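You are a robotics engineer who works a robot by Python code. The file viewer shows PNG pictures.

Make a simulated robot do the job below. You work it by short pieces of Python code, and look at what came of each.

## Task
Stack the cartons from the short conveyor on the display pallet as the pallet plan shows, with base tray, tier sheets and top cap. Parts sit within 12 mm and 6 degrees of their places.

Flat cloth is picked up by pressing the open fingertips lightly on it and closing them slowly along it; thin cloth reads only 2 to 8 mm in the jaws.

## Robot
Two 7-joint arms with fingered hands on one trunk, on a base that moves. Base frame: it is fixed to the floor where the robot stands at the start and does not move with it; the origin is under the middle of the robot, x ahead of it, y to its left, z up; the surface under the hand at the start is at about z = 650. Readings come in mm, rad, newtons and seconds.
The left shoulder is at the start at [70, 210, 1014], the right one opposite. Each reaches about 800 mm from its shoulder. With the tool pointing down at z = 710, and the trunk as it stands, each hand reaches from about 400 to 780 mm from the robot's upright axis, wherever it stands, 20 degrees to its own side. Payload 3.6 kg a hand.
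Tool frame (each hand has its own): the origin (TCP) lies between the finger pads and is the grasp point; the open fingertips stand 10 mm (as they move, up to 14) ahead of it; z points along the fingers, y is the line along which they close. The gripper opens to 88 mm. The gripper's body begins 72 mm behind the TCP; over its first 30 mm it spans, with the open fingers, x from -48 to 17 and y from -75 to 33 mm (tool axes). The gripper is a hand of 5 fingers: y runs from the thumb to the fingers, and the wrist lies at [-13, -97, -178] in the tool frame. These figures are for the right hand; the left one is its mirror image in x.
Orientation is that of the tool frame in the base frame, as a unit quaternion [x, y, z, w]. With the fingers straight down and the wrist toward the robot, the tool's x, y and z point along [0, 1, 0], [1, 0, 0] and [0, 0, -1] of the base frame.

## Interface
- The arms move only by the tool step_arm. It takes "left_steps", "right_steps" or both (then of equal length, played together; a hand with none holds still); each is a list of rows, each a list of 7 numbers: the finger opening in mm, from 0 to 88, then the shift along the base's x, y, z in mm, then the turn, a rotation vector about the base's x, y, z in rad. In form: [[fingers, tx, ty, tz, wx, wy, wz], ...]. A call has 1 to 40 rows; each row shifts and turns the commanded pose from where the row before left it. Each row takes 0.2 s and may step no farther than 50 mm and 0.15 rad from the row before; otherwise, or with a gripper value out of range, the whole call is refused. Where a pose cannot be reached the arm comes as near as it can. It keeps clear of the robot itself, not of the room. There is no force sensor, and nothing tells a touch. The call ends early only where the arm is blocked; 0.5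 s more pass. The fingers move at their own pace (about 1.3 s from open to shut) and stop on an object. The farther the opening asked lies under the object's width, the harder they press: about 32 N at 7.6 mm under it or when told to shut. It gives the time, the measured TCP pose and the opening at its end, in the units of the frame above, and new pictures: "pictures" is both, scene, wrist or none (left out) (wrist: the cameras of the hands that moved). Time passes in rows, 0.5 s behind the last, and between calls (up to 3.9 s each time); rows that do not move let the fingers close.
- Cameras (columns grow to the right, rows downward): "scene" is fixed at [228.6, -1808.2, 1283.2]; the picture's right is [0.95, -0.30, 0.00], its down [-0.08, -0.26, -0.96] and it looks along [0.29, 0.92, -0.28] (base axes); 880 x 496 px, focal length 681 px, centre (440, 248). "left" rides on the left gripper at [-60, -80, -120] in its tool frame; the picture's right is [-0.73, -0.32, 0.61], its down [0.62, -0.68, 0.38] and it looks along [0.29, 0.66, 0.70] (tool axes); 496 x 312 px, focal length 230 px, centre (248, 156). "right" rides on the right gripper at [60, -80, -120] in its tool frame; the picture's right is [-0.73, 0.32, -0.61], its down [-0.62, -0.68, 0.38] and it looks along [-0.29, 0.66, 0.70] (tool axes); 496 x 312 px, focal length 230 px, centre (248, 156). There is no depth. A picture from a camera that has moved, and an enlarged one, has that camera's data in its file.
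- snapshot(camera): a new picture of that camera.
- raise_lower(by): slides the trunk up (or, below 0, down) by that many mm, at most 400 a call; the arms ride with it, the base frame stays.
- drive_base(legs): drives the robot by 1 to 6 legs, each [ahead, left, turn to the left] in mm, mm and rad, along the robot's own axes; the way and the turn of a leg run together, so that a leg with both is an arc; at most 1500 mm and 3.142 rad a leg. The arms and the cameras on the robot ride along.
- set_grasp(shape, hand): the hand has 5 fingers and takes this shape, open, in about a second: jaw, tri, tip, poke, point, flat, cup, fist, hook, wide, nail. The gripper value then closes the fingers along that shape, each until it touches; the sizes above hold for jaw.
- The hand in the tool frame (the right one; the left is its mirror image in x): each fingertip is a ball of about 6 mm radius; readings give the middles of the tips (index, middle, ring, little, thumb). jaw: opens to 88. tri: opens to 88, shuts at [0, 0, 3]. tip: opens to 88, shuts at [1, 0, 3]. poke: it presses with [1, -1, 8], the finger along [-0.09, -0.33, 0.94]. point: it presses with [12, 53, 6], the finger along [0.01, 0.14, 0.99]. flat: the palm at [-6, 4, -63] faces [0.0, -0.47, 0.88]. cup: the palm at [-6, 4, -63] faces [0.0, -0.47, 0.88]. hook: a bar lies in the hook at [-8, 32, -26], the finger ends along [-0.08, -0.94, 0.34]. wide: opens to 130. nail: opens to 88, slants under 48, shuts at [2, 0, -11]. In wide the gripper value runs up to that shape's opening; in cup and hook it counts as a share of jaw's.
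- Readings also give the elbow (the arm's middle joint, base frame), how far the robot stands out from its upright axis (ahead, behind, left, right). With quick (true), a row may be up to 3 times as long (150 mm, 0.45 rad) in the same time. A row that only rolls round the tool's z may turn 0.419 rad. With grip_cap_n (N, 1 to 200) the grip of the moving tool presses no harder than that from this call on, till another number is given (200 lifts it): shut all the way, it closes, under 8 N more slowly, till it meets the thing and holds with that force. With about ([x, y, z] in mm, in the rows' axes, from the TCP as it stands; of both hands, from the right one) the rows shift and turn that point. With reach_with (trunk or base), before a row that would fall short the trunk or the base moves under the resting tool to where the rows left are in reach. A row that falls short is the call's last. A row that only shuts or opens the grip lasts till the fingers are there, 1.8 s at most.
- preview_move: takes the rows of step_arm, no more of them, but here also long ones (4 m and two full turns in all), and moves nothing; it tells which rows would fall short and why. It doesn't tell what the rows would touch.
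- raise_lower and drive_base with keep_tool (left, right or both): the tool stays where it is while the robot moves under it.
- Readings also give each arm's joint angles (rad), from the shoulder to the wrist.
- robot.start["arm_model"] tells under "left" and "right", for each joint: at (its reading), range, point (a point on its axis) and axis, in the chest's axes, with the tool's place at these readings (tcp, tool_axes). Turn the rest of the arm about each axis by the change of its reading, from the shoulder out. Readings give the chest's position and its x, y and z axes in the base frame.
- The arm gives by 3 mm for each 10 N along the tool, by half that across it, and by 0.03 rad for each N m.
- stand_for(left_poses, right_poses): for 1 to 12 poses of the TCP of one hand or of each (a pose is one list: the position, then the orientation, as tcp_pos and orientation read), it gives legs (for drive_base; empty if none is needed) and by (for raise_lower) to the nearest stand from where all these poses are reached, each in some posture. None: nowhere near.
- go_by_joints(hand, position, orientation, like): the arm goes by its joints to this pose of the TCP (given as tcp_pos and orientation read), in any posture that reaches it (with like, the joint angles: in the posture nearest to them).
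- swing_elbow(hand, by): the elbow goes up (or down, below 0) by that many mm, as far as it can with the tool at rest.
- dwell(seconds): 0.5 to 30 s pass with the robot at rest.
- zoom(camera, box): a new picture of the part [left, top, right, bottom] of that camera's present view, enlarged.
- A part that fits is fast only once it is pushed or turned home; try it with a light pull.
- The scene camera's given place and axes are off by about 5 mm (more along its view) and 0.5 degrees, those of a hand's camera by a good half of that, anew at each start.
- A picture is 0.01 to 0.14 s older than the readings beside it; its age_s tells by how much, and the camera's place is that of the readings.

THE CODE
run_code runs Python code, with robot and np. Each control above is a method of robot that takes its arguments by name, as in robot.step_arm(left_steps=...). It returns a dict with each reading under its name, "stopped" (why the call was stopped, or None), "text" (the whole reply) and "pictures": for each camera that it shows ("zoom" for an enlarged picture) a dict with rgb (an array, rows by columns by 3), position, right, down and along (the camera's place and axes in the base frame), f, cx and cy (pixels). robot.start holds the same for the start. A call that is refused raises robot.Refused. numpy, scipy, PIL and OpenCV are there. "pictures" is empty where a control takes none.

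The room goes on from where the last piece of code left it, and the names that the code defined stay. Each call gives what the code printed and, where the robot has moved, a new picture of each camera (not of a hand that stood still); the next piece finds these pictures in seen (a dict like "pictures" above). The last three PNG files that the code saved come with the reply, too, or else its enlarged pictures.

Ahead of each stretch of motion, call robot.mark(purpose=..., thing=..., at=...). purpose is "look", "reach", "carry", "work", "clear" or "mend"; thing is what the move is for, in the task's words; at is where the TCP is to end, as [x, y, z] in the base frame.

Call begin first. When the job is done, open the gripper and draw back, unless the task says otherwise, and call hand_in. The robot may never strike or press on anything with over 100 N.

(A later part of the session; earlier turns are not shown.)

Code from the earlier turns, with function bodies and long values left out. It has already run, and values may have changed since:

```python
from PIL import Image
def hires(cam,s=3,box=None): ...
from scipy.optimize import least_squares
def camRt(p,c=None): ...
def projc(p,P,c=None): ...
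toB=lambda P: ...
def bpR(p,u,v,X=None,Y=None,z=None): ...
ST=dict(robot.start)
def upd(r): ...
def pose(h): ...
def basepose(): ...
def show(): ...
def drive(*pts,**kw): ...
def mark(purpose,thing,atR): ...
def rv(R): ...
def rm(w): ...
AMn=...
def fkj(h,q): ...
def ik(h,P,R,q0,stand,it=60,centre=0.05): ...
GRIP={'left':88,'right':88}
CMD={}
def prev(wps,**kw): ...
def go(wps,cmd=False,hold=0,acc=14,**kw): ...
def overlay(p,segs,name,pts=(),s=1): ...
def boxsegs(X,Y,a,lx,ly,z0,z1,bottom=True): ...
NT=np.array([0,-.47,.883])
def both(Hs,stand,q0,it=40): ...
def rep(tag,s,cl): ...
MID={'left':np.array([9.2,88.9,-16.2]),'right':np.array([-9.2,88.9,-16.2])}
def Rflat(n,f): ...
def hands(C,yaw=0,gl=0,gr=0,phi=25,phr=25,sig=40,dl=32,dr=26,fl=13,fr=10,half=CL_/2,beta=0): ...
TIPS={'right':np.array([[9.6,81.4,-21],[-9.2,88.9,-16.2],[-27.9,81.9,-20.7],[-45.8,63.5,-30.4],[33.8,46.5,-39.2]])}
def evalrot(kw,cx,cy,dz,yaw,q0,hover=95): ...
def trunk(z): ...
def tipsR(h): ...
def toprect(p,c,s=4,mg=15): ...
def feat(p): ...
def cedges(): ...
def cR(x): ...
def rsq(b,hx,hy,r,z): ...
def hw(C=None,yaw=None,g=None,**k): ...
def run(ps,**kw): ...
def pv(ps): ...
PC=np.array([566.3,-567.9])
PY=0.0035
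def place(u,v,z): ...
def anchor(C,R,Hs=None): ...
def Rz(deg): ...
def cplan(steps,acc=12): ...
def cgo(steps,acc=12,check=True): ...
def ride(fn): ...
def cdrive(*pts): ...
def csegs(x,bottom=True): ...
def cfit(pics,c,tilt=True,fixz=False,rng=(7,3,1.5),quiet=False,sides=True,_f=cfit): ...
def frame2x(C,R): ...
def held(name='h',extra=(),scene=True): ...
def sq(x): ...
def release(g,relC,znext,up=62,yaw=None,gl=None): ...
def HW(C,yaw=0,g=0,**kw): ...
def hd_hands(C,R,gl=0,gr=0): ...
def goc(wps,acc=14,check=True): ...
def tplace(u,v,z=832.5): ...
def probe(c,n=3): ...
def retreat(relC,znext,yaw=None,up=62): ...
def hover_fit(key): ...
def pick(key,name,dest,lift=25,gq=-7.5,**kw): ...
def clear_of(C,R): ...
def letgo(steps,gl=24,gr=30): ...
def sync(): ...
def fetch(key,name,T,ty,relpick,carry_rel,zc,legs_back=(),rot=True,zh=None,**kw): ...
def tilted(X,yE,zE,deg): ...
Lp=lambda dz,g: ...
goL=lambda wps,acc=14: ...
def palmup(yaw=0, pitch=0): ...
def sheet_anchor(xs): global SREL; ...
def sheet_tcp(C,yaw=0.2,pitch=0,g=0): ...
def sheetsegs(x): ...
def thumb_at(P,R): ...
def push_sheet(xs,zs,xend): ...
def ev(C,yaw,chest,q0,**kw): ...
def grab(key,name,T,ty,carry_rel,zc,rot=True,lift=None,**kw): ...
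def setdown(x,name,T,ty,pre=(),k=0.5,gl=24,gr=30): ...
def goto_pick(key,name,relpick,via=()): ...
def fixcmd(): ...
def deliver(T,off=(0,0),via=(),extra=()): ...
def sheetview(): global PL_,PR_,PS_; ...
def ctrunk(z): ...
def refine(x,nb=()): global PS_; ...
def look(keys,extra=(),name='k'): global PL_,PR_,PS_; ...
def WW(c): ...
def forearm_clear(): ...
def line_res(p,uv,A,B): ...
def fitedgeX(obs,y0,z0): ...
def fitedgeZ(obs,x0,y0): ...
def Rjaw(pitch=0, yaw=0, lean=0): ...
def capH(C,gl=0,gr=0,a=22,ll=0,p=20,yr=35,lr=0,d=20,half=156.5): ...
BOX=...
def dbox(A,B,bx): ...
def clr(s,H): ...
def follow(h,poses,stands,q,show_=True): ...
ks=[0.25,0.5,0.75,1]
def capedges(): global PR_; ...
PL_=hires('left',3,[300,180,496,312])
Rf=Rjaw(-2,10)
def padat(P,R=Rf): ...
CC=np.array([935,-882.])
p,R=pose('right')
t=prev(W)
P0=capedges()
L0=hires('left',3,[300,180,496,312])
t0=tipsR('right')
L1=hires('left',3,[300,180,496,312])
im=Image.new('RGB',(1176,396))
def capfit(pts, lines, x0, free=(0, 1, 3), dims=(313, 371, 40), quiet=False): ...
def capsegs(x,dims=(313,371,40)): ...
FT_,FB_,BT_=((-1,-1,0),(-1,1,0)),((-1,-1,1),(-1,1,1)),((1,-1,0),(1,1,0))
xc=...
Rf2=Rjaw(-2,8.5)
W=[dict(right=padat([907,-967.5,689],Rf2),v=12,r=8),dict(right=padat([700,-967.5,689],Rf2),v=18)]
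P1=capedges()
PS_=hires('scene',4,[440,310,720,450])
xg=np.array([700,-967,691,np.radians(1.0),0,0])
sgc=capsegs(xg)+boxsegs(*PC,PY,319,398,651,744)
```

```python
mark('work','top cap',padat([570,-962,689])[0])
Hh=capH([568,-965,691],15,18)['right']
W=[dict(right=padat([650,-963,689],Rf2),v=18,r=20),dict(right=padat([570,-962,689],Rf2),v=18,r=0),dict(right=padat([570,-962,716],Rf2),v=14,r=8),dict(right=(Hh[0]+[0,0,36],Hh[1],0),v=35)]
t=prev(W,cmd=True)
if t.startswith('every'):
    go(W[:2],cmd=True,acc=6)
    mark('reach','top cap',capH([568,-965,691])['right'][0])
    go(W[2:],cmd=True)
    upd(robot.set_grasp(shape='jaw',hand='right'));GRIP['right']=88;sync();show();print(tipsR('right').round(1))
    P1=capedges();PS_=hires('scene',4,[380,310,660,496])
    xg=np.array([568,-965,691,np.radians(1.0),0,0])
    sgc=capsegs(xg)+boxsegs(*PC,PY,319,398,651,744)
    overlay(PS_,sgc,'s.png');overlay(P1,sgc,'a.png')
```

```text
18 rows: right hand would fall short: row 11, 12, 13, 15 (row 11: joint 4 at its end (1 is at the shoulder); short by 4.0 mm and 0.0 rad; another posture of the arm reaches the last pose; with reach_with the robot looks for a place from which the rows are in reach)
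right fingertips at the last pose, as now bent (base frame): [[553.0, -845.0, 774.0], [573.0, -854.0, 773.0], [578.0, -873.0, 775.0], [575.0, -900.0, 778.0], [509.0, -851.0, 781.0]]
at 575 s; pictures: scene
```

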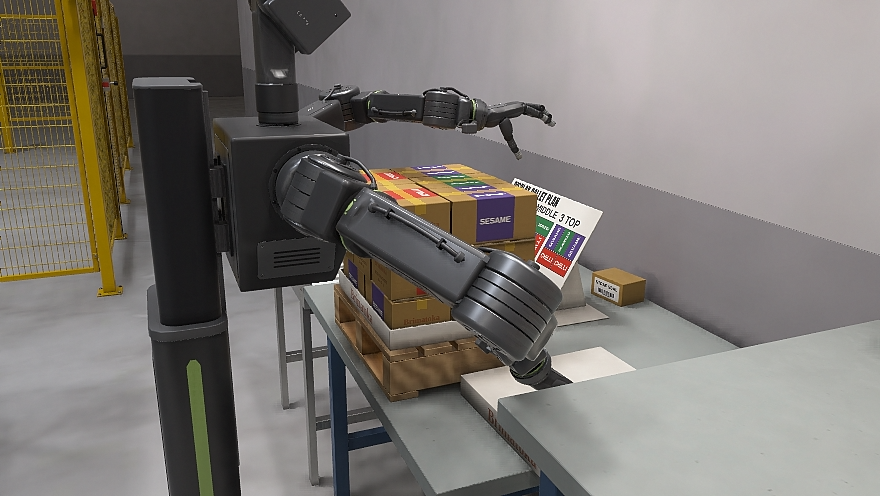

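```python
mark('work','top cap',padat([570,-962,689])[0])
b,a=basepose();p0=pose('right')[0];drive((b[0]-106,b[1]+6,a));d=pose('right')[0]-p0;d[2]=0;print(d)
CMD['right']=(CMD['right'][0]+d,CMD['right'][1]);show();print(tipsR('right').round(1))
W=[dict(right=padat([570,-962,689],Rf2),v=14,r=0),dict(right=padat([570,-962,716],Rf2),v=14,r=8),dict(right=(Hh[0]+[0,0,36],Hh[1],0),v=35)]
t=prev(W,cmd=True)
if t.startswith('every'):
    go(W[:1],cmd=True,acc=8)
    mark('reach','top cap',capH([568,-965,691])['right'][0])
    go(W[1:],cmd=True)
    upd(robot.set_grasp(shape='jaw',hand='right'));GRIP['right']=88;sync();show();print(tipsR('right').round(1))
P1=capedges();PS_=hires('scene',4,[380,310,660,496])
xg=np.array([568,-965,691,np.radians(1.0),0,0])
sgc=capsegs(xg)+boxsegs(*PC,PY,319,398,651,744)
overlay(PS_,sgc,'s.png');overlay(P1,sgc,'a.png')
```

```text
[-105.596    8.118    0.   ]
t 577.1 base [  84.3 -730.5] -0.001 chest z 1079.6 stopped None
  left [ 674.1 -598.3 1090.2] y [ 0.702 -0.118  0.702] z [ 0.691 -0.124 -0.712] open 77.6 elb [ 352. -291. 1133.] q [ 1.84  0.93 -1.64  2.14  0.4  -1.04  1.45]
  right [ 505.4 -966.2  679.8] y [ 0.988  0.153 -0.027] z [-0.027 -0.002 -1.   ] open 0.0 elb [  286. -1210.  1009.] q [ 1.13  1.16 -1.88  2.13  0.3  -0.85  1.39]
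[[  584.2  -943.7   698.9]
 [  595.8  -961.3   694. ]
 [  591.2  -979.7   698.3]
 [  577.2 -1002.2   709. ]
 [  549.1  -925.3   718.4]]
12 rows: every row is in reach
right fingertips at the last pose, as now bent (base frame): [[554.0, -848.0, 777.0], [573.0, -856.0, 775.0], [578.0, -875.0, 777.0], [576.0, -902.0, 781.0], [510.0, -854.0, 783.0]]
  right rows 3 at [ 481.2 -969.   680. ] off [ 1.  -2.9  4.1] [ 0.    -0.011  0.004] open 0.0
  right rows 10 at [ 425.3 -941.4  727.6] off [-0.4 -3.2  2.6] [ 0.004 -0.007  0.004] open 0.0
t 582.0 base [  84.3 -730.5] -0.001 chest z 1078.6 stopped None
  left [ 672.9 -598.1 1089.9] y [ 0.702 -0.118  0.702] z [ 0.691 -0.124 -0.712] open 77.6 elb [ 352. -291. 1133.] q [ 1.84  0.93 -1.64  2.14  0.4  -1.04  1.45]
  right [ 425.3 -941.3  727.2] y [0.766 0.54  0.35 ] z [ 0.286  0.201 -0.937] open 81.5 elb [  190. -1243.  1041.] q [ 0.87  1.49 -1.84  2.36 -0.7  -0.45  1.72]
[[ 461.  -909.9  742.7]
 [ 472.  -919.5  743.1]
 [ 479.4 -933.1  747. ]
 [ 480.7 -948.1  761.3]
 [ 388.3 -957.   709.5]]
at 582 s; pictures: scene, right, left, s.png, a.png
```

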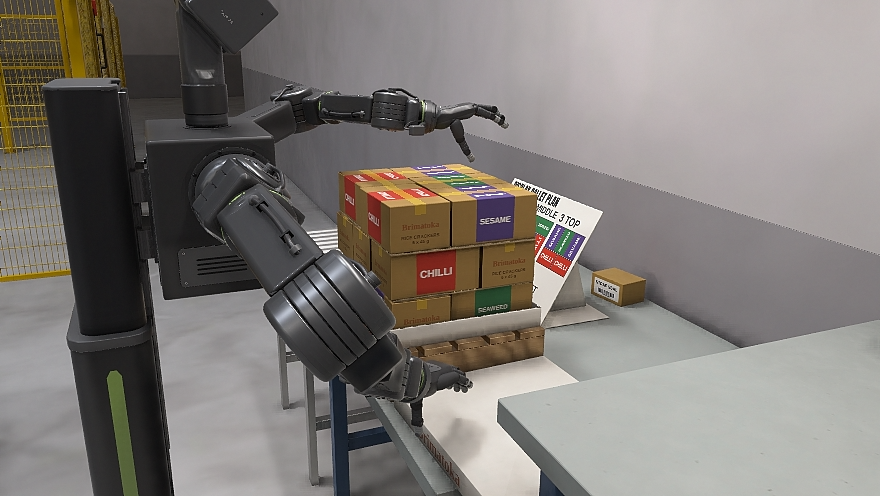

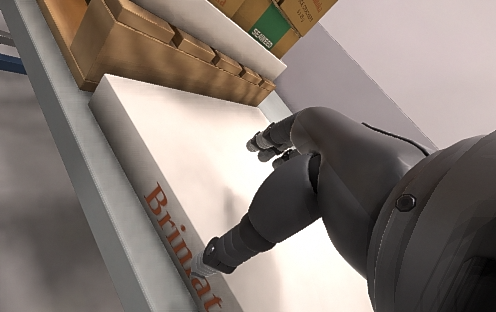

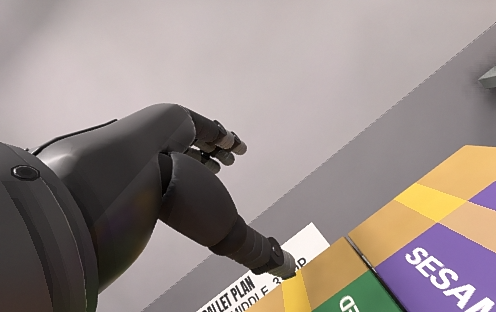

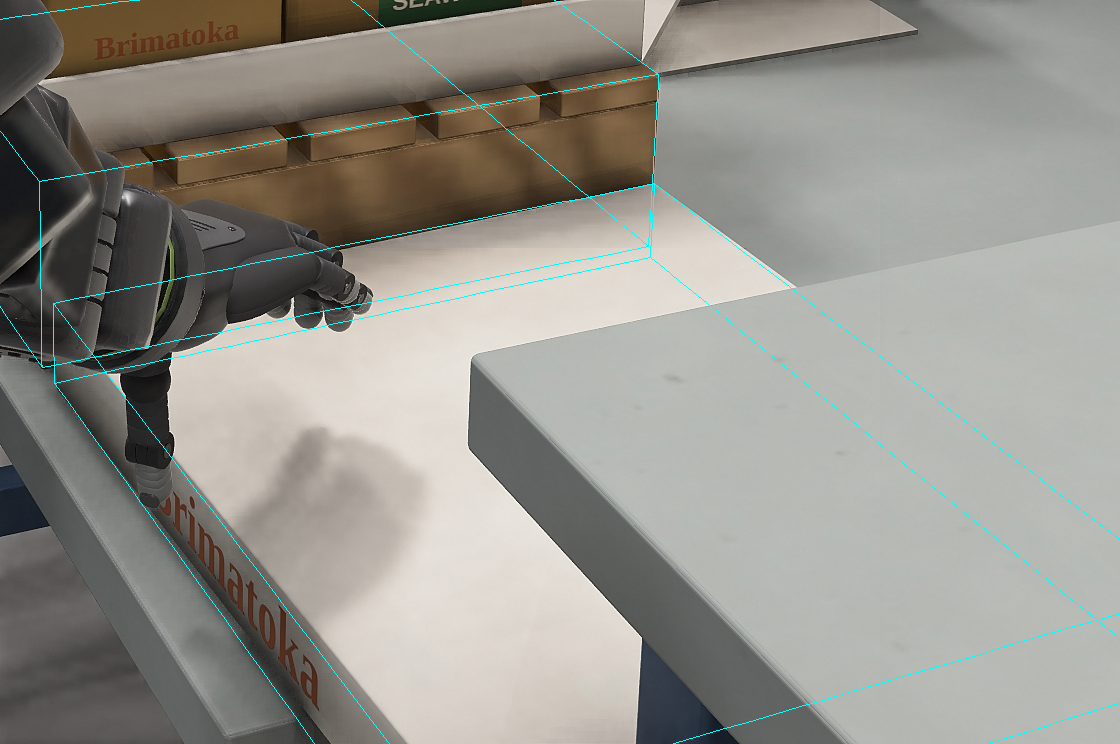

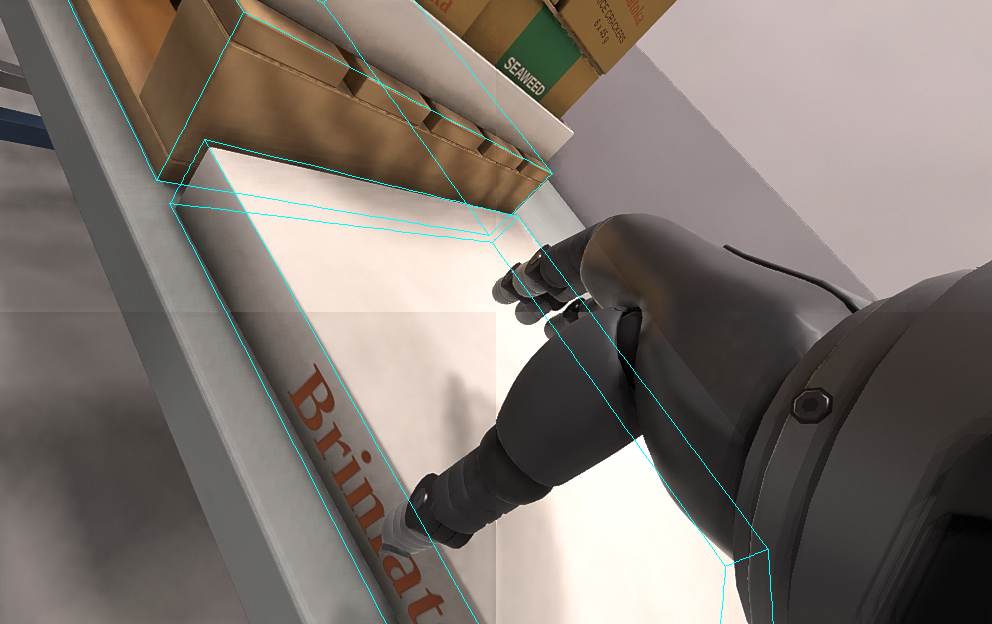

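```python
LT_=((-1,1,0),(1,1,0))
xc=capfit([(P1,(-1,1,0),(210,147)),(P1,(-1,1,1),(178,207)),(PS_,(1,1,0),(650,184))],[(P1,*FT_,(478,620)),(P1,*LT_,(480,208)),(PS_,*FT_,(410,742)),(PS_,*BT_,(797,288)),(PS_,*LT_,(400,238))],[570,-968,691,0.02,0,0])
mark('reach','top cap',capH(xc[:3])['right'][0])
drive((84,-1065,0),keep_tool='right');show();sync()
B=(*basepose()[0],0,ST['chest position'][2])
G=capH(xc[:3],15,15)['left'];pl,Rl=pose('left')
q=follow('left',[(pl+(G[0]+[0,0,40]-pl)*k,rm(k*rv(G[1]@Rl.T))@Rl) for k in ks]+[G],[B]*5,ST['left_joint angles'])
```

```text
cap [ 571.4 -966.   691. ] [1.93 0.   0.  ] res [-0.3 -0.5 -2.1  1.4  2.1 -0.5  2.5 -0.3 -0.8 -0.3 -0.9]
t 589.6 base [   84.1 -1066.5] 0.01 chest z 1078.7 stopped None
  left [ 673.6 -931.6 1091. ] y [ 0.699 -0.114  0.705] z [ 0.695 -0.122 -0.709] open 77.6 elb [ 352. -625. 1134.] q [ 1.84  0.93 -1.64  2.14  0.4  -1.04  1.45]
  right [ 424.3 -941.3  730. ] y [0.764 0.541 0.35 ] z [ 0.288  0.2   -0.937] open 88.2 elb [  381. -1323.   871.] q [ 0.84  0.25 -1.77  2.08 -0.21 -1.35  1.37]
[ 681. -942. 1001.] st [   84.14 -1066.5      0.    1078.7 ] e0/0.00 m0.36 [ 1.8  0.8 -1.7  2.   0.6 -1.1  1.4] elb [ 375. -649. 1128.] {'stack': [125, 112, 182]}
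[ 689. -953.  911.] st [   84.14 -1066.5      0.    1078.7 ] e0/0.00 m0.39 [ 1.7  0.7 -1.8  1.8  0.8 -1.   1.3] elb [ 404. -683. 1114.] {'stack': [105, 90, 184]}
[ 696. -964.  821.] st [   84.14 -1066.5      0.    1078.7 ] e0/0.00 m0.43 [ 1.6  0.5 -1.9  1.5  1.1 -1.   1.2] elb [ 433. -731. 1086.] {'stack': [76, 66, 196]}
[ 704. -975.  731.] st [   84.14 -1066.5      0.    1078.7 ] e0/0.00 m0.39 [ 1.4  0.2 -1.9  0.9  1.5 -1.   0.8] elb [ 452. -808. 1031.] {'stack': [63, 63, 214]}
[ 704. -975.  691.] st [   84.14 -1066.5      0.    1078.7 ] e0/0.00 m0.45 [ 1.4  0.2 -1.9  0.8  1.5 -1.   0.7] elb [ 449. -823. 1006.] {'stack': [75, 75, 214]}
at 590 s; pictures: scene, right, left
```

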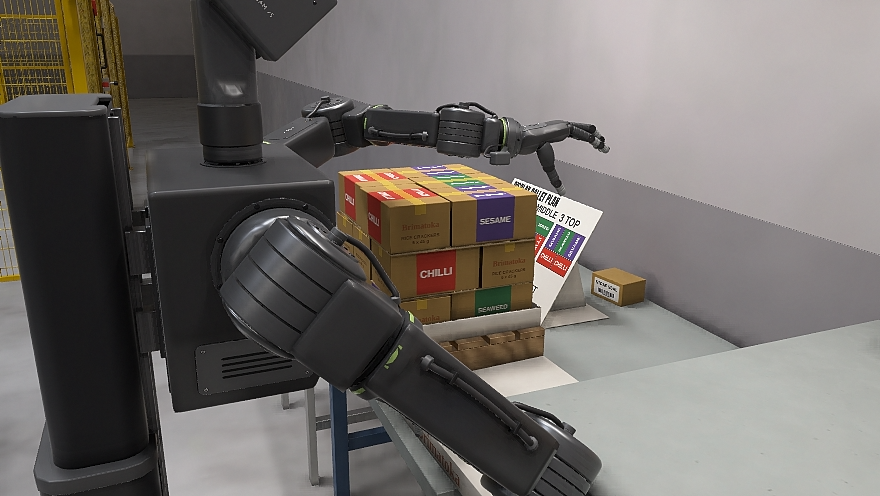

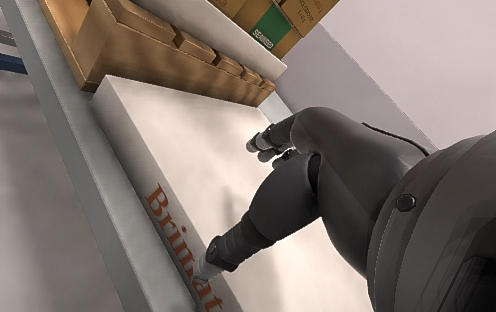

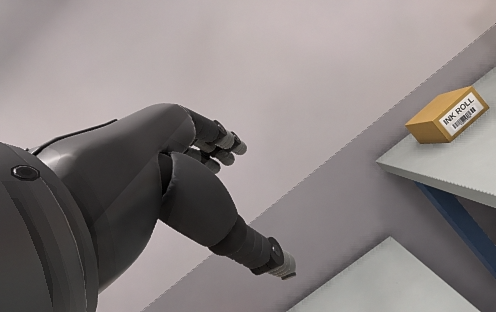

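```python
PS_=hires('scene',4,[440,340,680,496]);overlay(PS_,boxsegs(428+400,-1139-300,0,800,600,817,851),'s.png')
def swivel(h,P,R,st,q0,angs):
    s0=ik(h,P,R,q0,st,it=15,centre=0);X,Y,A_,zc=st;Rb=rm([0,0,A_]);Pc=Rb.T@(np.array(P,float)-[X,Y,zc]);Rc=Rb.T@R
    p=s0['pts'];sh,el,wr=p[1],p[3],p[5];ax=(wr-sh)/np.linalg.norm(wr-sh);out=[]
    for sgn in(-1,1):
        q=s0['q'].copy()
        for an in angs:
            E=Rb.T@(sh+rm(ax*np.radians(an*sgn))@(el-sh)-[X,Y,zc])
            f=lambda q:(lambda r:np.r_[(r[0]-Pc),300*rv(Rc@r[1].T),0.1*(r[2][3]-E)])(fkj(h,q))
            q=least_squares(f,q).x;pts=fkj(h,q)[2]@Rb.T+[X,Y,zc];rg=AMn[h]['rg']
            out.append((an*sgn,q.round(2),pts[3].round(0),round(float(np.minimum(q-rg[:,0],rg[:,1]-q).min()),2),clr({h:{'pts':pts}},{h:(np.array(P,float),R)})[h]))
    for o in sorted(out,key=lambda o:o[0]): print(*o)
B=(*basepose()[0],basepose()[1],ST['chest position'][2])
swivel('right',*pose('right'),B,ST['right_joint angles'],[1,10,20,30,40])
print('grip');Hg=capH(xc[:3]);swivel('right',*Hg['right'],B,ST['right_joint angles'],[1,10,20,30,40])
print('left');swivel('left',*Hg['left'],B,[1.4,0.2,-1.9,0.8,1.5,-1.0,0.7],[1,15,30,45,60])
```

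```text
-40 [ 1.38  0.   -2.23  2.07  0.02 -1.4   2.  ] [  451. -1251.  1004.] 0.01 {'stack': [502, 311, 193], 'slab': [153, 94, 154]}
-30 [ 1.26  0.09 -2.13  2.07 -0.04 -1.4   1.84] [  442. -1275.   971.] 0.02 {'stack': [527, 311, 193], 'slab': [119, 84, 154]}
-20 [ 1.13  0.16 -2.02  2.07 -0.09 -1.39  1.69] [  427. -1296.   937.] 0.03 {'stack': [545, 311, 193], 'slab': [86, 74, 154]}
-10 [ 0.99  0.21 -1.9   2.07 -0.15 -1.37  1.53] [  405. -1312.   905.] 0.04 {'stack': [559, 311, 193], 'slab': [58, 58, 154]}
-1 [ 0.86  0.25 -1.79  2.07 -0.19 -1.35  1.39] [  382. -1322.   877.] 0.07 {'stack': [569, 311, 193], 'slab': [53, 53, 154]}
1 [ 0.83  0.26 -1.76  2.07 -0.2  -1.34  1.36] [  376. -1324.   871.] 0.07 {'stack': [571, 311, 193], 'slab': [55, 55, 154]}
10 [ 0.7   0.27 -1.64  2.07 -0.24 -1.31  1.22] [  348. -1329.   846.] 0.1 {'stack': [578, 311, 193], 'slab': [80, 80, 154]}
20 [ 0.54  0.27 -1.5   2.07 -0.28 -1.27  1.07] [  314. -1329.   821.] 0.14 {'stack': [583, 311, 193], 'slab': [114, 114, 154]}
30 [ 0.39  0.25 -1.37  2.07 -0.32 -1.22  0.92] [  277. -1324.   801.] 0.19 {'stack': [586, 311, 193], 'slab': [151, 131, 154]}
40 [ 0.25  0.22 -1.24  2.07 -0.34 -1.17  0.76] [  239. -1314.   785.] 0.24 {'stack': [588, 311, 193], 'slab': [191, 141, 154]}
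grip
-40 [ 1.4  -0.08 -2.36  1.91  0.   -1.28  2.15] [  450. -1229.  1009.] 0.13 {'stack': [480, 300, 191], 'slab': [157, 72, 141]}
-30 [ 1.3   0.02 -2.26  1.91 -0.05 -1.28  2.  ] [  445. -1255.   980.] 0.14 {'stack': [507, 300, 191], 'slab': [128, 63, 141]}
-20 [ 1.19  0.1  -2.15  1.91 -0.1  -1.27  1.85] [  433. -1279.   950.] 0.15 {'stack': [530, 300, 191], 'slab': [99, 58, 141]}
-10 [ 1.07  0.17 -2.03  1.91 -0.15 -1.25  1.7 ] [  417. -1299.   920.] 0.16 {'stack': [548, 300, 191], 'slab': [70, 54, 141]}
-1 [ 0.95  0.22 -1.91  1.91 -0.19 -1.23  1.56] [  397. -1313.   894.] 0.19 {'stack': [560, 300, 191], 'slab': [52, 51, 141]}
1 [ 0.92  0.22 -1.88  1.91 -0.2  -1.22  1.53] [  392. -1315.   888.] 0.19 {'stack': [563, 300, 191], 'slab': [51, 51, 141]}
10 [ 0.8   0.26 -1.76  1.91 -0.24 -1.19  1.39] [  368. -1324.   863.] 0.22 {'stack': [572, 300, 191], 'slab': [61, 61, 141]}
20 [ 0.65  0.27 -1.62  1.91 -0.27 -1.16  1.24] [  338. -1329.   838.] 0.26 {'stack': [579, 300, 191], 'slab': [89, 89, 141]}
30 [ 0.51  0.27 -1.47  1.91 -0.3  -1.11  1.09] [  305. -1328.   816.] 0.3 {'stack': [584, 300, 191], 'slab': [122, 106, 141]}
40 [ 0.37  0.25 -1.33  1.91 -0.33 -1.07  0.93] [  271. -1322.   798.] 0.35 {'stack': [587, 300, 191], 'slab': [158, 116, 141]}
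left
-60 [ 0.93  0.16 -0.89  0.95  0.61 -1.36  0.56] [ 406. -827.  911.] 0.06 {'stack': [79, 79, 214]}
-45 [ 1.03  0.22 -1.14  0.95  0.82 -1.28  0.66] [ 417. -812.  933.] 0.14 {'stack': [64, 64, 214]}
-30 [ 1.15  0.25 -1.4   0.95  1.03 -1.18  0.74] [ 428. -804.  959.] 0.23 {'stack': [55, 55, 214]}
-15 [ 1.27  0.26 -1.67  0.95  1.23 -1.07  0.79] [ 438. -803.  986.] 0.35 {'stack': [54, 54, 214]}
-1 [ 1.37  0.23 -1.92  0.95  1.43 -0.96  0.83] [ 446. -809. 1011.] 0.46 {'stack': [60, 60, 214]}
1 [ 1.39  0.23 -1.95  0.95  1.46 -0.94  0.83] [ 447. -810. 1014.] 0.47 {'stack': [62, 62, 214]}
15 [ 1.49  0.18 -2.19  0.95  1.68 -0.83  0.83] [ 453. -822. 1037.] 0.38 {'stack': [79, 79, 214]}
30 [ 1.57  0.1  -2.44  0.95  1.94 -0.71  0.79] [ 456. -842. 1058.] 0.13 {'stack': [105, 105, 214]}
45 [ 1.64  0.   -2.67  0.95  2.25 -0.6   0.69] [ 457. -865. 1074.] -0.11 {'stack': [133, 134, 214]}
60 [ 1.68 -0.11 -2.91  0.95  2.63 -0.53  0.51] [ 455. -892. 1084.] -0.34 {'stack': [157, 161, 214]}
at 590 s; pictures: s.png
```

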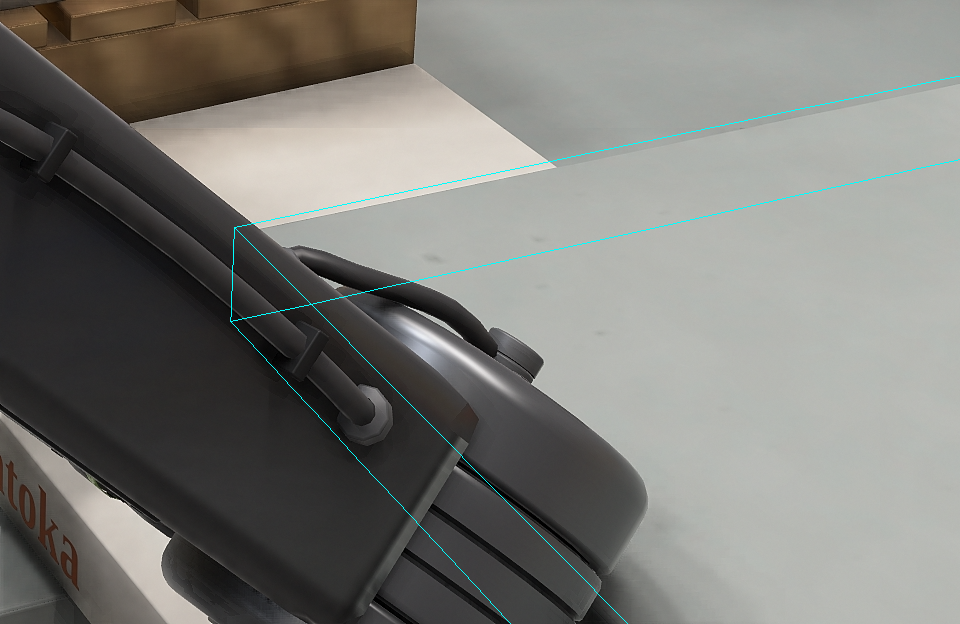

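```python
mark('mend','top cap',pose('right')[0])
upd(robot.swing_elbow(hand='right',by=-66));show();sync();print(tipsR('right').round(1))
print('left tips',ST['left_fingertips'],'right',ST['right_fingertips'])
def capH(x,gl=0,gr=0,a=27,ll=12,p=20,yr=35,dl=19,dr=19,half=156.5):
    x=np.r_[x,0,0,0][:6];C=x[:3];Q=cR(x);RL=Rjaw(-a,0,ll);RR=Rjaw(p,yr,0)
    return {'left':(C+Q@([half+6+gl,0,-dl]-RL@[8.5,46,2.5]),Q@RL,80),'right':(C+Q@([-half-6-gr,0,-dr]-RR@[0,-46,1.5]),Q@RR,80)}
G=capH(xc,16,16)['left'];pl,Rl=pose('left')
WL=[(np.array([700,-1000,930.]),rm(0.55*rv(G[1]@Rl.T))@Rl),(G[0]+[0,0,45],G[1]),G[:2],capH(xc,-5,-5)['left'][:2]]
print(rv(G[1]@Rl.T));P_=[]
for (p0,R0),(p1,R1) in zip([(pl,Rl)]+WL[:-1],WL):
    for k in((0.33,0.66,1) if np.linalg.norm(p1-p0)>100 else (1,)): P_.append((p0+(p1-p0)*k,rm(k*rv(R1@R0.T))@R0))
q=follow('left',P_,[B]*len(P_),ST['left_joint angles'])
print((G[0]+np.array(ST['left_fingertips'])@G[1].T).round(1))
```

```text
t 590.5 base [   84.2 -1066.3] 0.01 chest z 1078.8 stopped stopped (right hand): the arm was blocked; the commanded pose is now the measured one
  left [ 674.3 -929.6 1091. ] y [ 0.701 -0.115  0.704] z [ 0.693 -0.123 -0.71 ] open 77.6 elb [ 352. -623. 1136.] q [ 1.84  0.93 -1.64  2.14  0.4  -1.04  1.45]
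  right [ 424.3 -939.2  729.1] y [0.763 0.543 0.349] z [ 0.286  0.201 -0.937] open 88.2 elb [  374. -1325.   867.] q [ 0.82  0.26 -1.76  2.08 -0.21 -1.34  1.35]
[[ 459.8 -907.9  743.9]
 [ 469.1 -918.4  743.4]
 [ 477.6 -931.   746.9]
 [ 476.3 -946.2  760.5]
 [ 386.5 -966.1  709.6]]
left tips [[-5.3, 44.6, 3.5], [9.0, 46.1, 2.3], [22.6, 45.5, -0.1], [35.4, 44.3, -14.4], [-0.9, -46.7, 1.8]] right [[5.0, 49.3, 2.6], [-9.0, 50.5, 3.6], [-24.2, 51.4, 0.2], [-35.9, 46.9, -16.0], [0.0, -50.3, 2.0]]
[0.272 1.237 0.303]
[ 683. -953. 1038.] st [   84.14 -1066.5      0.01  1078.7 ] e0/0.00 m0.31 [ 1.9  0.8 -1.8  2.   0.6 -1.1  1.4] elb [ 377. -660. 1149.] {'stack': [144, 136, 204]}
[ 691. -976.  985.] st [   84.14 -1066.5      0.01  1078.7 ] e0/0.00 m0.31 [ 1.9  0.6 -1.9  1.8  0.9 -1.1  1.4] elb [ 404. -706. 1167.] {'stack': [152, 148, 223]}
[  700. -1000.   930.] st [   84.14 -1066.5      0.01  1078.7 ] e0/0.00 m0.34 [ 1.9  0.4 -2.   1.6  1.1 -1.1  1.3] elb [ 429. -763. 1171.] {'stack': [152, 158, 251]}
[ 703. -992.  867.] st [   84.14 -1066.5      0.01  1078.7 ] e0/0.00 m0.37 [ 1.8  0.3 -2.1  1.4  1.3 -1.   1.2] elb [ 443. -791. 1146.] {'stack': [138, 142, 243]}
[ 707. -983.  803.] st [   84.14 -1066.5      0.01  1078.7 ] e0/0.00 m0.35 [ 1.7  0.2 -2.1  1.1  1.5 -1.1  1. ] elb [ 455. -827. 1106.] {'stack': [124, 124, 235]}
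[ 710. -974.  738.] st [   84.14 -1066.5      0.01  1078.7 ] e0/0.00 m0.25 [ 1.5 -0.1 -2.2  0.5  1.8 -1.2  0.6] elb [ 451. -894. 1032.] {'stack': [143, 147, 226]}
[ 710. -974.  693.] st [   84.14 -1066.5      0.01  1078.7 ] e5/0.01 m0.15 [ 1.3 -0.2 -2.2  0.2  1.8 -1.1  0.5] elb [ 432. -931.  984.] {'stack': [172, 183, 226]}
[ 689. -975.  693.] st [   84.14 -1066.5      0.01  1078.7 ] e11/0.03 m0.00 [ 1.2 -0.3 -2.2  0.   1.8 -1.2  0.4] elb [ 420. -956.  970.] {'stack': [193, 207, 227]}
[[ 748.5 -973.4  668.9]
 [ 750.  -959.5  672.2]
 [ 750.1 -946.7  677.4]
 [ 755.2 -936.7  693.1]
 [ 668.2 -980.8  711.8]]
at 590 s; pictures: scene
```

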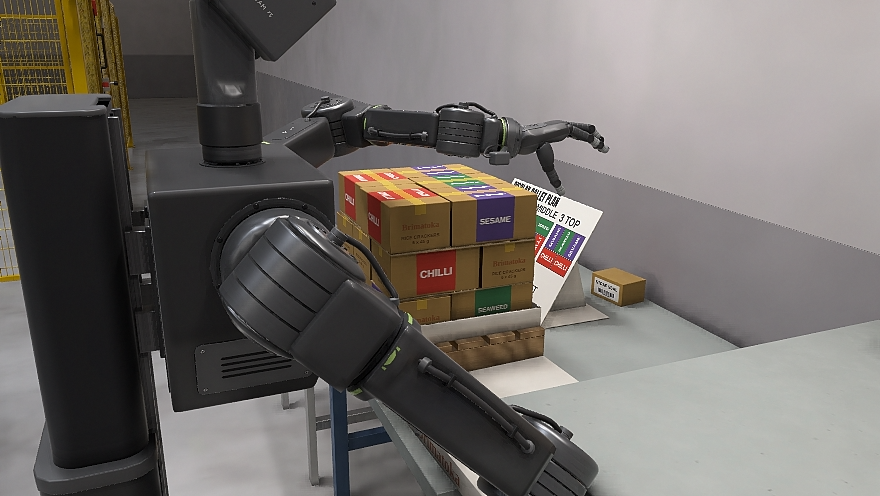

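```python
mark('mend','top cap',pose('right')[0]+[0,0,38])
trunk(1117);show();sync()
B=(*basepose()[0],basepose()[1],ST['chest position'][2])
def elbow_gap(pts,bx=BOX['slab'],hl=66,rad=52):
    sh,el,wr=pts[1],pts[3],pts[5];n=np.cross(el-sh,wr-el);n/=np.linalg.norm(n);u=(el-sh)/np.linalg.norm(el-sh);v=np.cross(n,u)
    P=np.array([el+n*t+rad*(np.cos(a)*u+np.sin(a)*v) for t in np.linspace(-hl,hl,14) for a in np.linspace(0,2*np.pi,36)])
    lo,hi=np.array(bx[0]),np.array(bx[1]);d=np.linalg.norm(np.maximum(0,np.maximum(lo-P,P-hi)),axis=1);ins=np.minimum(P-lo,hi-P).min(1)
    return round(float(d.min() if d.min()>0 else -ins.max()))
_clr=clr
def clr(s,H):
    o=_clr(s,H)
    for h in s: o[h]['elbowgap']=elbow_gap(s[h]['pts'],BOX['slab' if h=='right' else 'stack'])
    return o
swivel('right',*pose('right'),B,ST['right_joint angles'],[1,10,20,30,40,50])
print('grip');Hg=capH(xc,a=22,ll=4);swivel('right',*Hg['right'][:2],B,ST['right_joint angles'],[1,10,20,30,40,50])
```

```text
chest 1113.4 None
t 591.7 base [   84.2 -1066.4] 0.01 chest z 1113.4 stopped None
  left [ 675.5 -931.2 1127.8] y [ 0.702 -0.116  0.702] z [ 0.691 -0.123 -0.712] open 77.6 elb [ 353. -625. 1170.] q [ 1.85  0.93 -1.64  2.14  0.42 -1.04  1.45]
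  right [ 425.8 -939.4  767.8] y [0.763 0.543 0.349] z [ 0.286  0.201 -0.937] open 88.2 elb [  378. -1322.   903.] q [ 0.82  0.26 -1.75  2.09 -0.21 -1.35  1.35]
-50 [ 1.49 -0.09 -2.31  2.07  0.08 -1.38  2.14] [  455. -1225.  1071.] 0.03 {'stack': [481, 309, 191], 'slab': [220, 133, 155], 'elbowgap': 137}
-40 [ 1.38  0.01 -2.22  2.07  0.02 -1.39  1.98] [  452. -1252.  1039.] 0.02 {'stack': [505, 309, 191], 'slab': [188, 122, 155], 'elbowgap': 104}
-30 [ 1.26  0.09 -2.12  2.07 -0.03 -1.39  1.83] [  442. -1276.  1006.] 0.02 {'stack': [528, 309, 191], 'slab': [154, 113, 155], 'elbowgap': 71}
-20 [ 1.13  0.16 -2.01  2.07 -0.09 -1.38  1.67] [  426. -1296.   972.] 0.03 {'stack': [545, 309, 191], 'slab': [120, 104, 155], 'elbowgap': 37}
-10 [ 0.99  0.21 -1.89  2.07 -0.14 -1.37  1.52] [  405. -1312.   939.] 0.05 {'stack': [559, 309, 191], 'slab': [90, 90, 155], 'elbowgap': 20}
-1 [ 0.86  0.25 -1.77  2.07 -0.18 -1.34  1.38] [  381. -1321.   911.] 0.07 {'stack': [568, 309, 191], 'slab': [76, 76, 155], 'elbowgap': 24}
1 [ 0.83  0.25 -1.74  2.07 -0.19 -1.34  1.35] [  375. -1323.   905.] 0.08 {'stack': [570, 309, 191], 'slab': [75, 75, 155], 'elbowgap': 24}
10 [ 0.69  0.27 -1.62  2.07 -0.23 -1.31  1.21] [  347. -1327.   880.] 0.11 {'stack': [577, 309, 191], 'slab': [85, 85, 155], 'elbowgap': 21}
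20 [ 0.54  0.27 -1.49  2.07 -0.27 -1.27  1.05] [  313. -1327.   855.] 0.14 {'stack': [582, 309, 191], 'slab': [114, 114, 155], 'elbowgap': 31}
30 [ 0.39  0.24 -1.36  2.07 -0.31 -1.23  0.9 ] [  277. -1321.   835.] 0.19 {'stack': [585, 309, 191], 'slab': [151, 133, 155], 'elbowgap': 69}
40 [ 0.25  0.2  -1.23  2.07 -0.33 -1.18  0.74] [  239. -1311.   820.] 0.24 {'stack': [587, 309, 191], 'slab': [189, 143, 155], 'elbowgap': 108}
50 [ 0.11  0.15 -1.11  2.07 -0.35 -1.12  0.58] [  201. -1295.   810.] 0.29 {'stack': [587, 309, 191], 'slab': [227, 152, 155], 'elbowgap': 145}
grip
-50 [ 1.45 -0.24 -2.58  1.84 -0.01 -1.25  2.41] [  442. -1185.  1056.] -0.01 {'stack': [438, 311, 197], 'slab': [204, 91, 134], 'elbowgap': 125}
-40 [ 1.37 -0.13 -2.48  1.84 -0.07 -1.24  2.26] [  445. -1215.  1033.] 0.09 {'stack': [467, 311, 197], 'slab': [181, 80, 134], 'elbowgap': 100}
-30 [ 1.29 -0.03 -2.38  1.84 -0.12 -1.23  2.11] [  441. -1244.  1008.] 0.19 {'stack': [496, 311, 197], 'slab': [157, 72, 134], 'elbowgap': 74}
-20 [ 1.19  0.06 -2.27  1.84 -0.17 -1.21  1.96] [  432. -1270.   982.] 0.21 {'stack': [522, 311, 197], 'slab': [130, 67, 134], 'elbowgap': 48}
-10 [ 1.08  0.14 -2.14  1.84 -0.22 -1.18  1.81] [  417. -1293.   955.] 0.23 {'stack': [543, 311, 197], 'slab': [104, 66, 134], 'elbowgap': 23}
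-1 [ 0.97  0.2  -2.03  1.84 -0.25 -1.15  1.68] [  399. -1310.   931.] 0.26 {'stack': [558, 311, 197], 'slab': [84, 67, 134], 'elbowgap': 21}
1 [ 0.94  0.22 -2.    1.84 -0.26 -1.14  1.65] [  395. -1313.   925.] 0.27 {'stack': [561, 311, 197], 'slab': [81, 68, 134], 'elbowgap': 22}
10 [ 0.83  0.26 -1.87  1.84 -0.29 -1.11  1.51] [  372. -1326.   902.] 0.3 {'stack': [572, 311, 197], 'slab': [75, 73, 134], 'elbowgap': 24}
20 [ 0.69  0.29 -1.72  1.84 -0.33 -1.07  1.36] [  344. -1334.   878.] 0.35 {'stack': [581, 311, 197], 'slab': [88, 88, 134], 'elbowgap': 21}
30 [ 0.55  0.3  -1.57  1.84 -0.35 -1.02  1.21] [  312. -1337.   857.] 0.4 {'stack': [586, 311, 197], 'slab': [115, 103, 134], 'elbowgap': 32}
40 [ 0.41  0.29 -1.42  1.84 -0.36 -0.97  1.05] [  279. -1335.   838.] 0.44 {'stack': [590, 311, 197], 'slab': [149, 113, 134], 'elbowgap': 67}
50 [ 0.27  0.26 -1.27  1.84 -0.37 -0.92  0.88] [  244. -1327.   824.] 0.5 {'stack': [591, 311, 197], 'slab': [183, 121, 134], 'elbowgap': 102}
at 592 s; pictures: scene, right, left
```

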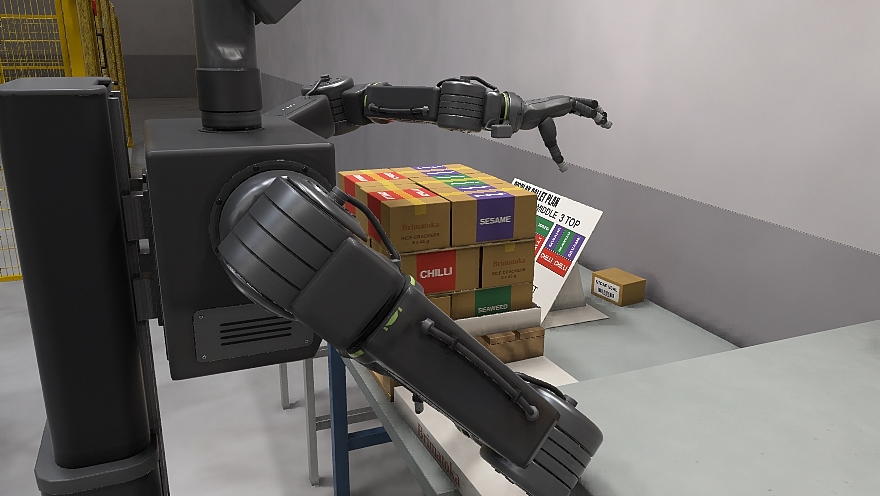

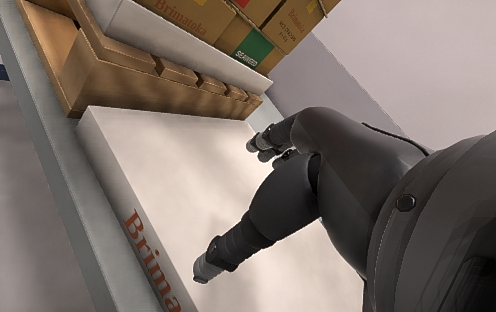

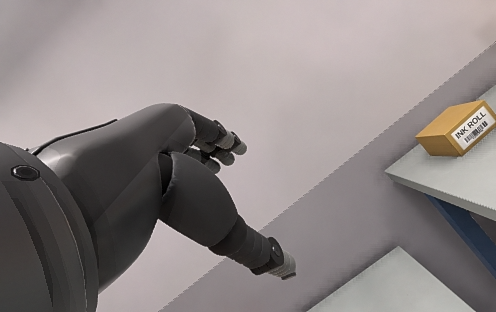

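```python
upd(robot.swing_elbow(hand='right',by=-82));show();sync()
KC=dict(a=22,ll=4)
G=capH(xc,15,15,**KC)['left'];pl,Rl=pose('left')
WL=[(np.array([705,-1000,940.]),rm(0.6*rv(G[1]@Rl.T))@Rl),(G[0]+[0,0,45],G[1]),G[:2],capH(xc,-5,-5,**KC)['left'][:2]]
P_=[]
for (p0,R0),(p1,R1) in zip([(pl,Rl)]+WL[:-1],WL):
    for k in((0.33,0.66,1) if np.linalg.norm(p1-p0)>100 else (1,)): P_.append((p0+(p1-p0)*k,rm(k*rv(R1@R0.T))@R0))
q=follow('left',P_,[B]*len(P_),ST['left_joint angles'])
print((G[0]+np.array(ST['left_fingertips'])@G[1].T).round(1))
print(prev([dict(left=(*w,80)) for w in WL]))
```

```text
t 593.1 base [   84.2 -1066.4] 0.01 chest z 1116.4 stopped None
  left [ 675.4 -931.2 1127.7] y [ 0.703 -0.116  0.702] z [ 0.691 -0.126 -0.712] open 77.6 elb [ 351. -622. 1168.] q [ 1.84  0.93 -1.65  2.14  0.4  -1.04  1.45]
  right [ 426.  -939.4  767.6] y [0.766 0.543 0.345] z [ 0.282  0.199 -0.939] open 88.2 elb [  255. -1316.   829.] q [ 0.3   0.23 -1.3   2.08 -0.34 -1.2   0.82]
[ 685. -954. 1066.] st [   84.25 -1066.41     0.01  1113.4 ] e0/0.00 m0.34 [ 1.9  0.8 -1.7  2.   0.6 -1.1  1.4] elb [ 378. -658. 1176.] {'stack': [171, 164, 213], 'elbowgap': 99}
[ 695. -977. 1004.] st [   84.25 -1066.41     0.01  1113.4 ] e0/0.00 m0.34 [ 1.9  0.6 -1.8  1.8  0.8 -1.1  1.4] elb [ 406. -699. 1181.] {'stack': [168, 162, 223], 'elbowgap': 97}
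[  705. -1000.   940.] st [   84.25 -1066.41     0.01  1113.4 ] e0/0.00 m0.37 [ 1.8  0.4 -1.9  1.6  1.1 -1.   1.3] elb [ 433. -749. 1172.] {'stack': [157, 158, 244], 'elbowgap': 88}
[ 706. -991.  873.] st [   84.25 -1066.41     0.01  1113.4 ] e0/0.00 m0.40 [ 1.7  0.4 -2.   1.4  1.2 -1.   1.2] elb [ 443. -766. 1140.] {'stack': [131, 129, 235], 'elbowgap': 63}
[ 707. -981.  805.] st [   84.25 -1066.41     0.01  1113.4 ] e0/0.00 m0.42 [ 1.6  0.3 -2.   1.2  1.3 -1.   1. ] elb [ 451. -791. 1101.] {'stack': [101, 101, 230], 'elbowgap': 30}
[ 707. -971.  736.] st [   84.25 -1066.41     0.01  1113.4 ] e0/0.00 m0.40 [ 1.4  0.1 -1.9  0.8  1.5 -1.   0.8] elb [ 450. -837. 1048.] {'stack': [97, 97, 223], 'elbowgap': 17}
[ 707. -971.  691.] st [   84.25 -1066.41     0.01  1113.4 ] e0/0.00 m0.45 [ 1.3  0.  -1.9  0.6  1.5 -0.9  0.7] elb [ 441. -866. 1015.] {'stack': [117, 118, 223], 'elbowgap': 46}
[ 687. -972.  691.] st [   84.25 -1066.41     0.01  1113.4 ] e0/0.00 m0.48 [ 1.3  0.1 -2.   0.8  1.4 -0.9  0.8] elb [ 445. -836. 1027.] {'stack': [89, 89, 223], 'elbowgap': 14}
[[ 747.6 -973.8  670.6]
 [ 748.9 -959.5  672.2]
 [ 748.8 -946.1  675.6]
 [ 752.7 -934.1  690.1]
 [ 663.6 -974.7  706.6]]
15 rows: every row is in reach
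left fingertips at the last pose, as now bent (base frame): [[813.0, -904.0, 671.0], [811.0, -891.0, 672.0], [810.0, -877.0, 676.0], [814.0, -864.0, 691.0], [727.0, -912.0, 707.0]]
every row is in reach
left fingertips at the last pose, as now bent (base frame): [[813.0, -904.0, 671.0], [811.0, -891.0, 672.0], [810.0, -877.0, 676.0], [814.0, -864.0, 691.0], [727.0, -912.0, 707.0]]
at 593 s; pictures: scene
```

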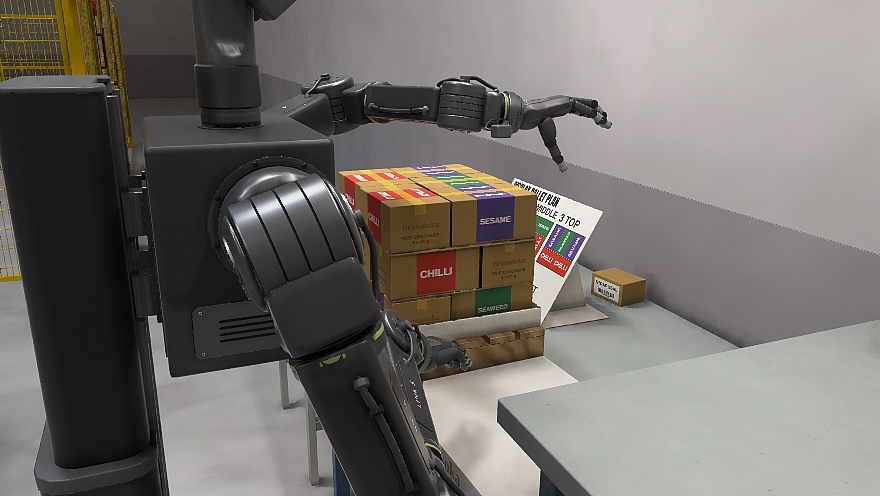

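```python
B=(*basepose()[0],basepose()[1],ST['chest position'][2])
for KC in(dict(a=23,ll=8),dict(a=22,ll=10),dict(a=25,ll=7)):
    print(KC)
    for g in(13,-5):
        H_=capH(xc,g,g,**KC)['left'];s=ik('left',*H_[:2],[1.3,0,-1.7,0.6,1.4,-1,0.7],B,it=60);rep(str(g),{'left':s},0)
    swivel('left',*H_[:2],B,s['q'],[1,20,40])
```

```text
{'a': 23, 'll': 8}
13 l e0/0.00 m0.36 [ 1.2 -0.  -1.8  0.4  1.4 -1.   0.6] elb[ 435. -893. 1006.] cl 0
-5 l e0/0.00 m0.38 [ 1.3  0.1 -1.9  0.7  1.3 -1.   0.8] elb[ 441. -855. 1018.] cl 0
-40 [ 1.04  0.08 -1.22  0.71  0.74 -1.24  0.67] [ 420. -855.  970.] 0.17 {'stack': [107, 107, 225], 'elbowgap': 36}
-20 [ 1.16  0.1  -1.56  0.71  1.03 -1.15  0.76] [ 432. -851.  993.] 0.27 {'stack': [102, 102, 225], 'elbowgap': 50}
-1 [ 1.27  0.08 -1.88  0.71  1.32 -1.04  0.81] [ 441. -854. 1016.] 0.38 {'stack': [106, 106, 225], 'elbowgap': 37}
1 [ 1.28  0.08 -1.92  0.71  1.35 -1.03  0.81] [ 442. -855. 1019.] 0.39 {'stack': [107, 107, 225], 'elbowgap': 36}
20 [ 1.37  0.03 -2.23  0.7   1.66 -0.91  0.82] [ 448. -867. 1040.] 0.33 {'stack': [122, 122, 225], 'elbowgap': 39}
40 [ 1.45 -0.06 -2.56  0.7   2.01 -0.79  0.78] [ 450. -886. 1058.] 0.0 {'stack': [145, 146, 225], 'elbowgap': 75}
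{'a': 22, 'll': 10}
13 l e0/0.00 m0.36 [ 1.2 -0.  -1.8  0.4  1.3 -1.   0.7] elb[ 434. -895. 1006.] cl 0
-5 l e0/0.00 m0.38 [ 1.3  0.1 -1.9  0.7  1.3 -1.   0.8] elb[ 442. -859. 1019.] cl 0
-40 [ 1.05  0.07 -1.26  0.71  0.72 -1.25  0.7 ] [ 421. -858.  971.] 0.17 {'stack': [109, 109, 225], 'elbowgap': 40}
-20 [ 1.16  0.09 -1.6   0.71  1.02 -1.15  0.79] [ 432. -854.  994.] 0.26 {'stack': [105, 105, 225], 'elbowgap': 53}
-1 [ 1.27  0.07 -1.92  0.71  1.3  -1.04  0.84] [ 441. -858. 1018.] 0.37 {'stack': [110, 110, 225], 'elbowgap': 39}
1 [ 1.28  0.07 -1.95  0.71  1.33 -1.03  0.85] [ 442. -859. 1020.] 0.38 {'stack': [111, 111, 225], 'elbowgap': 39}
20 [ 1.38  0.01 -2.27  0.71  1.64 -0.91  0.86] [ 448. -872. 1041.] 0.3 {'stack': [128, 128, 225], 'elbowgap': 45}
40 [ 1.46 -0.08 -2.6   0.71  1.99 -0.79  0.82] [ 450. -893. 1059.] -0.03 {'stack': [150, 152, 225], 'elbowgap': 83}
{'a': 25, 'll': 7}
13 l e3/0.00 m0.06 [ 1.2 -0.2 -1.7  0.1  1.4 -1.   0.4] elb[ 424. -936. 1002.] cl 0
-5 l e0/0.00 m0.37 [ 1.3  0.1 -1.9  0.6  1.4 -1.   0.7] elb[ 441. -862. 1016.] cl 0
-40 [ 1.06  0.06 -1.21  0.63  0.78 -1.24  0.62] [ 423. -863.  975.] 0.18 {'stack': [114, 114, 225], 'elbowgap': 43}
-20 [ 1.16  0.08 -1.55  0.63  1.09 -1.15  0.69] [ 433. -859.  995.] 0.26 {'stack': [110, 110, 225], 'elbowgap': 58}
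-1 [ 1.26  0.06 -1.87  0.63  1.39 -1.05  0.73] [ 440. -861. 1015.] 0.36 {'stack': [113, 113, 225], 'elbowgap': 44}
1 [ 1.27  0.06 -1.91  0.63  1.42 -1.04  0.73] [ 441. -862. 1017.] 0.38 {'stack': [114, 114, 225], 'elbowgap': 44}
20 [ 1.36  0.01 -2.23  0.63  1.73 -0.93  0.73] [ 446. -872. 1036.] 0.34 {'stack': [127, 127, 225], 'elbowgap': 43}
40 [ 1.43 -0.07 -2.56  0.63  2.1  -0.83  0.69] [ 449. -889. 1051.] 0.01 {'stack': [145, 147, 225], 'elbowgap': 74}
at 593 s; pictures: none, as the robot has not moved
```

```python
print(BOX); show()
```

```text
{'stack': ([415, -748, 651], [713, -390, 1009]), 'pallet': ([407, -767, 651], [726, -369, 744]), 'slab': ([428, -1800, 817], [1200, -1139, 851])}
t 593.1 base [   84.2 -1066.4] 0.01 chest z 1116.4 stopped None
  left [ 675.4 -931.2 1127.7] y [ 0.703 -0.116  0.702] z [ 0.691 -0.126 -0.712] open 77.6 elb [ 351. -622. 1168.] q [ 1.84  0.93 -1.65  2.14  0.4  -1.04  1.45]
  right [ 426.  -939.4  767.6] y [0.766 0.543 0.345] z [ 0.282  0.199 -0.939] open 88.2 elb [  255. -1316.   829.] q [ 0.3   0.23 -1.3   2.08 -0.34 -1.2   0.82]
at 593 s; pictures: none, as the robot has not moved
```

```python
PS_=hires('scene',3,[240,60,660,420]);PL_=hires('left',2);PR_=hires('right',2)
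overlay(PS_,capsegs(xc),'s.png');overlay(PL_,capsegs(xc),'l.png');overlay(PR_,capsegs(xc),'r.png')
print(xc)
```

```text
[ 571.397 -965.975  691.       0.034    0.       0.   ]
at 593 s; pictures: s.png, l.png, r.png
```

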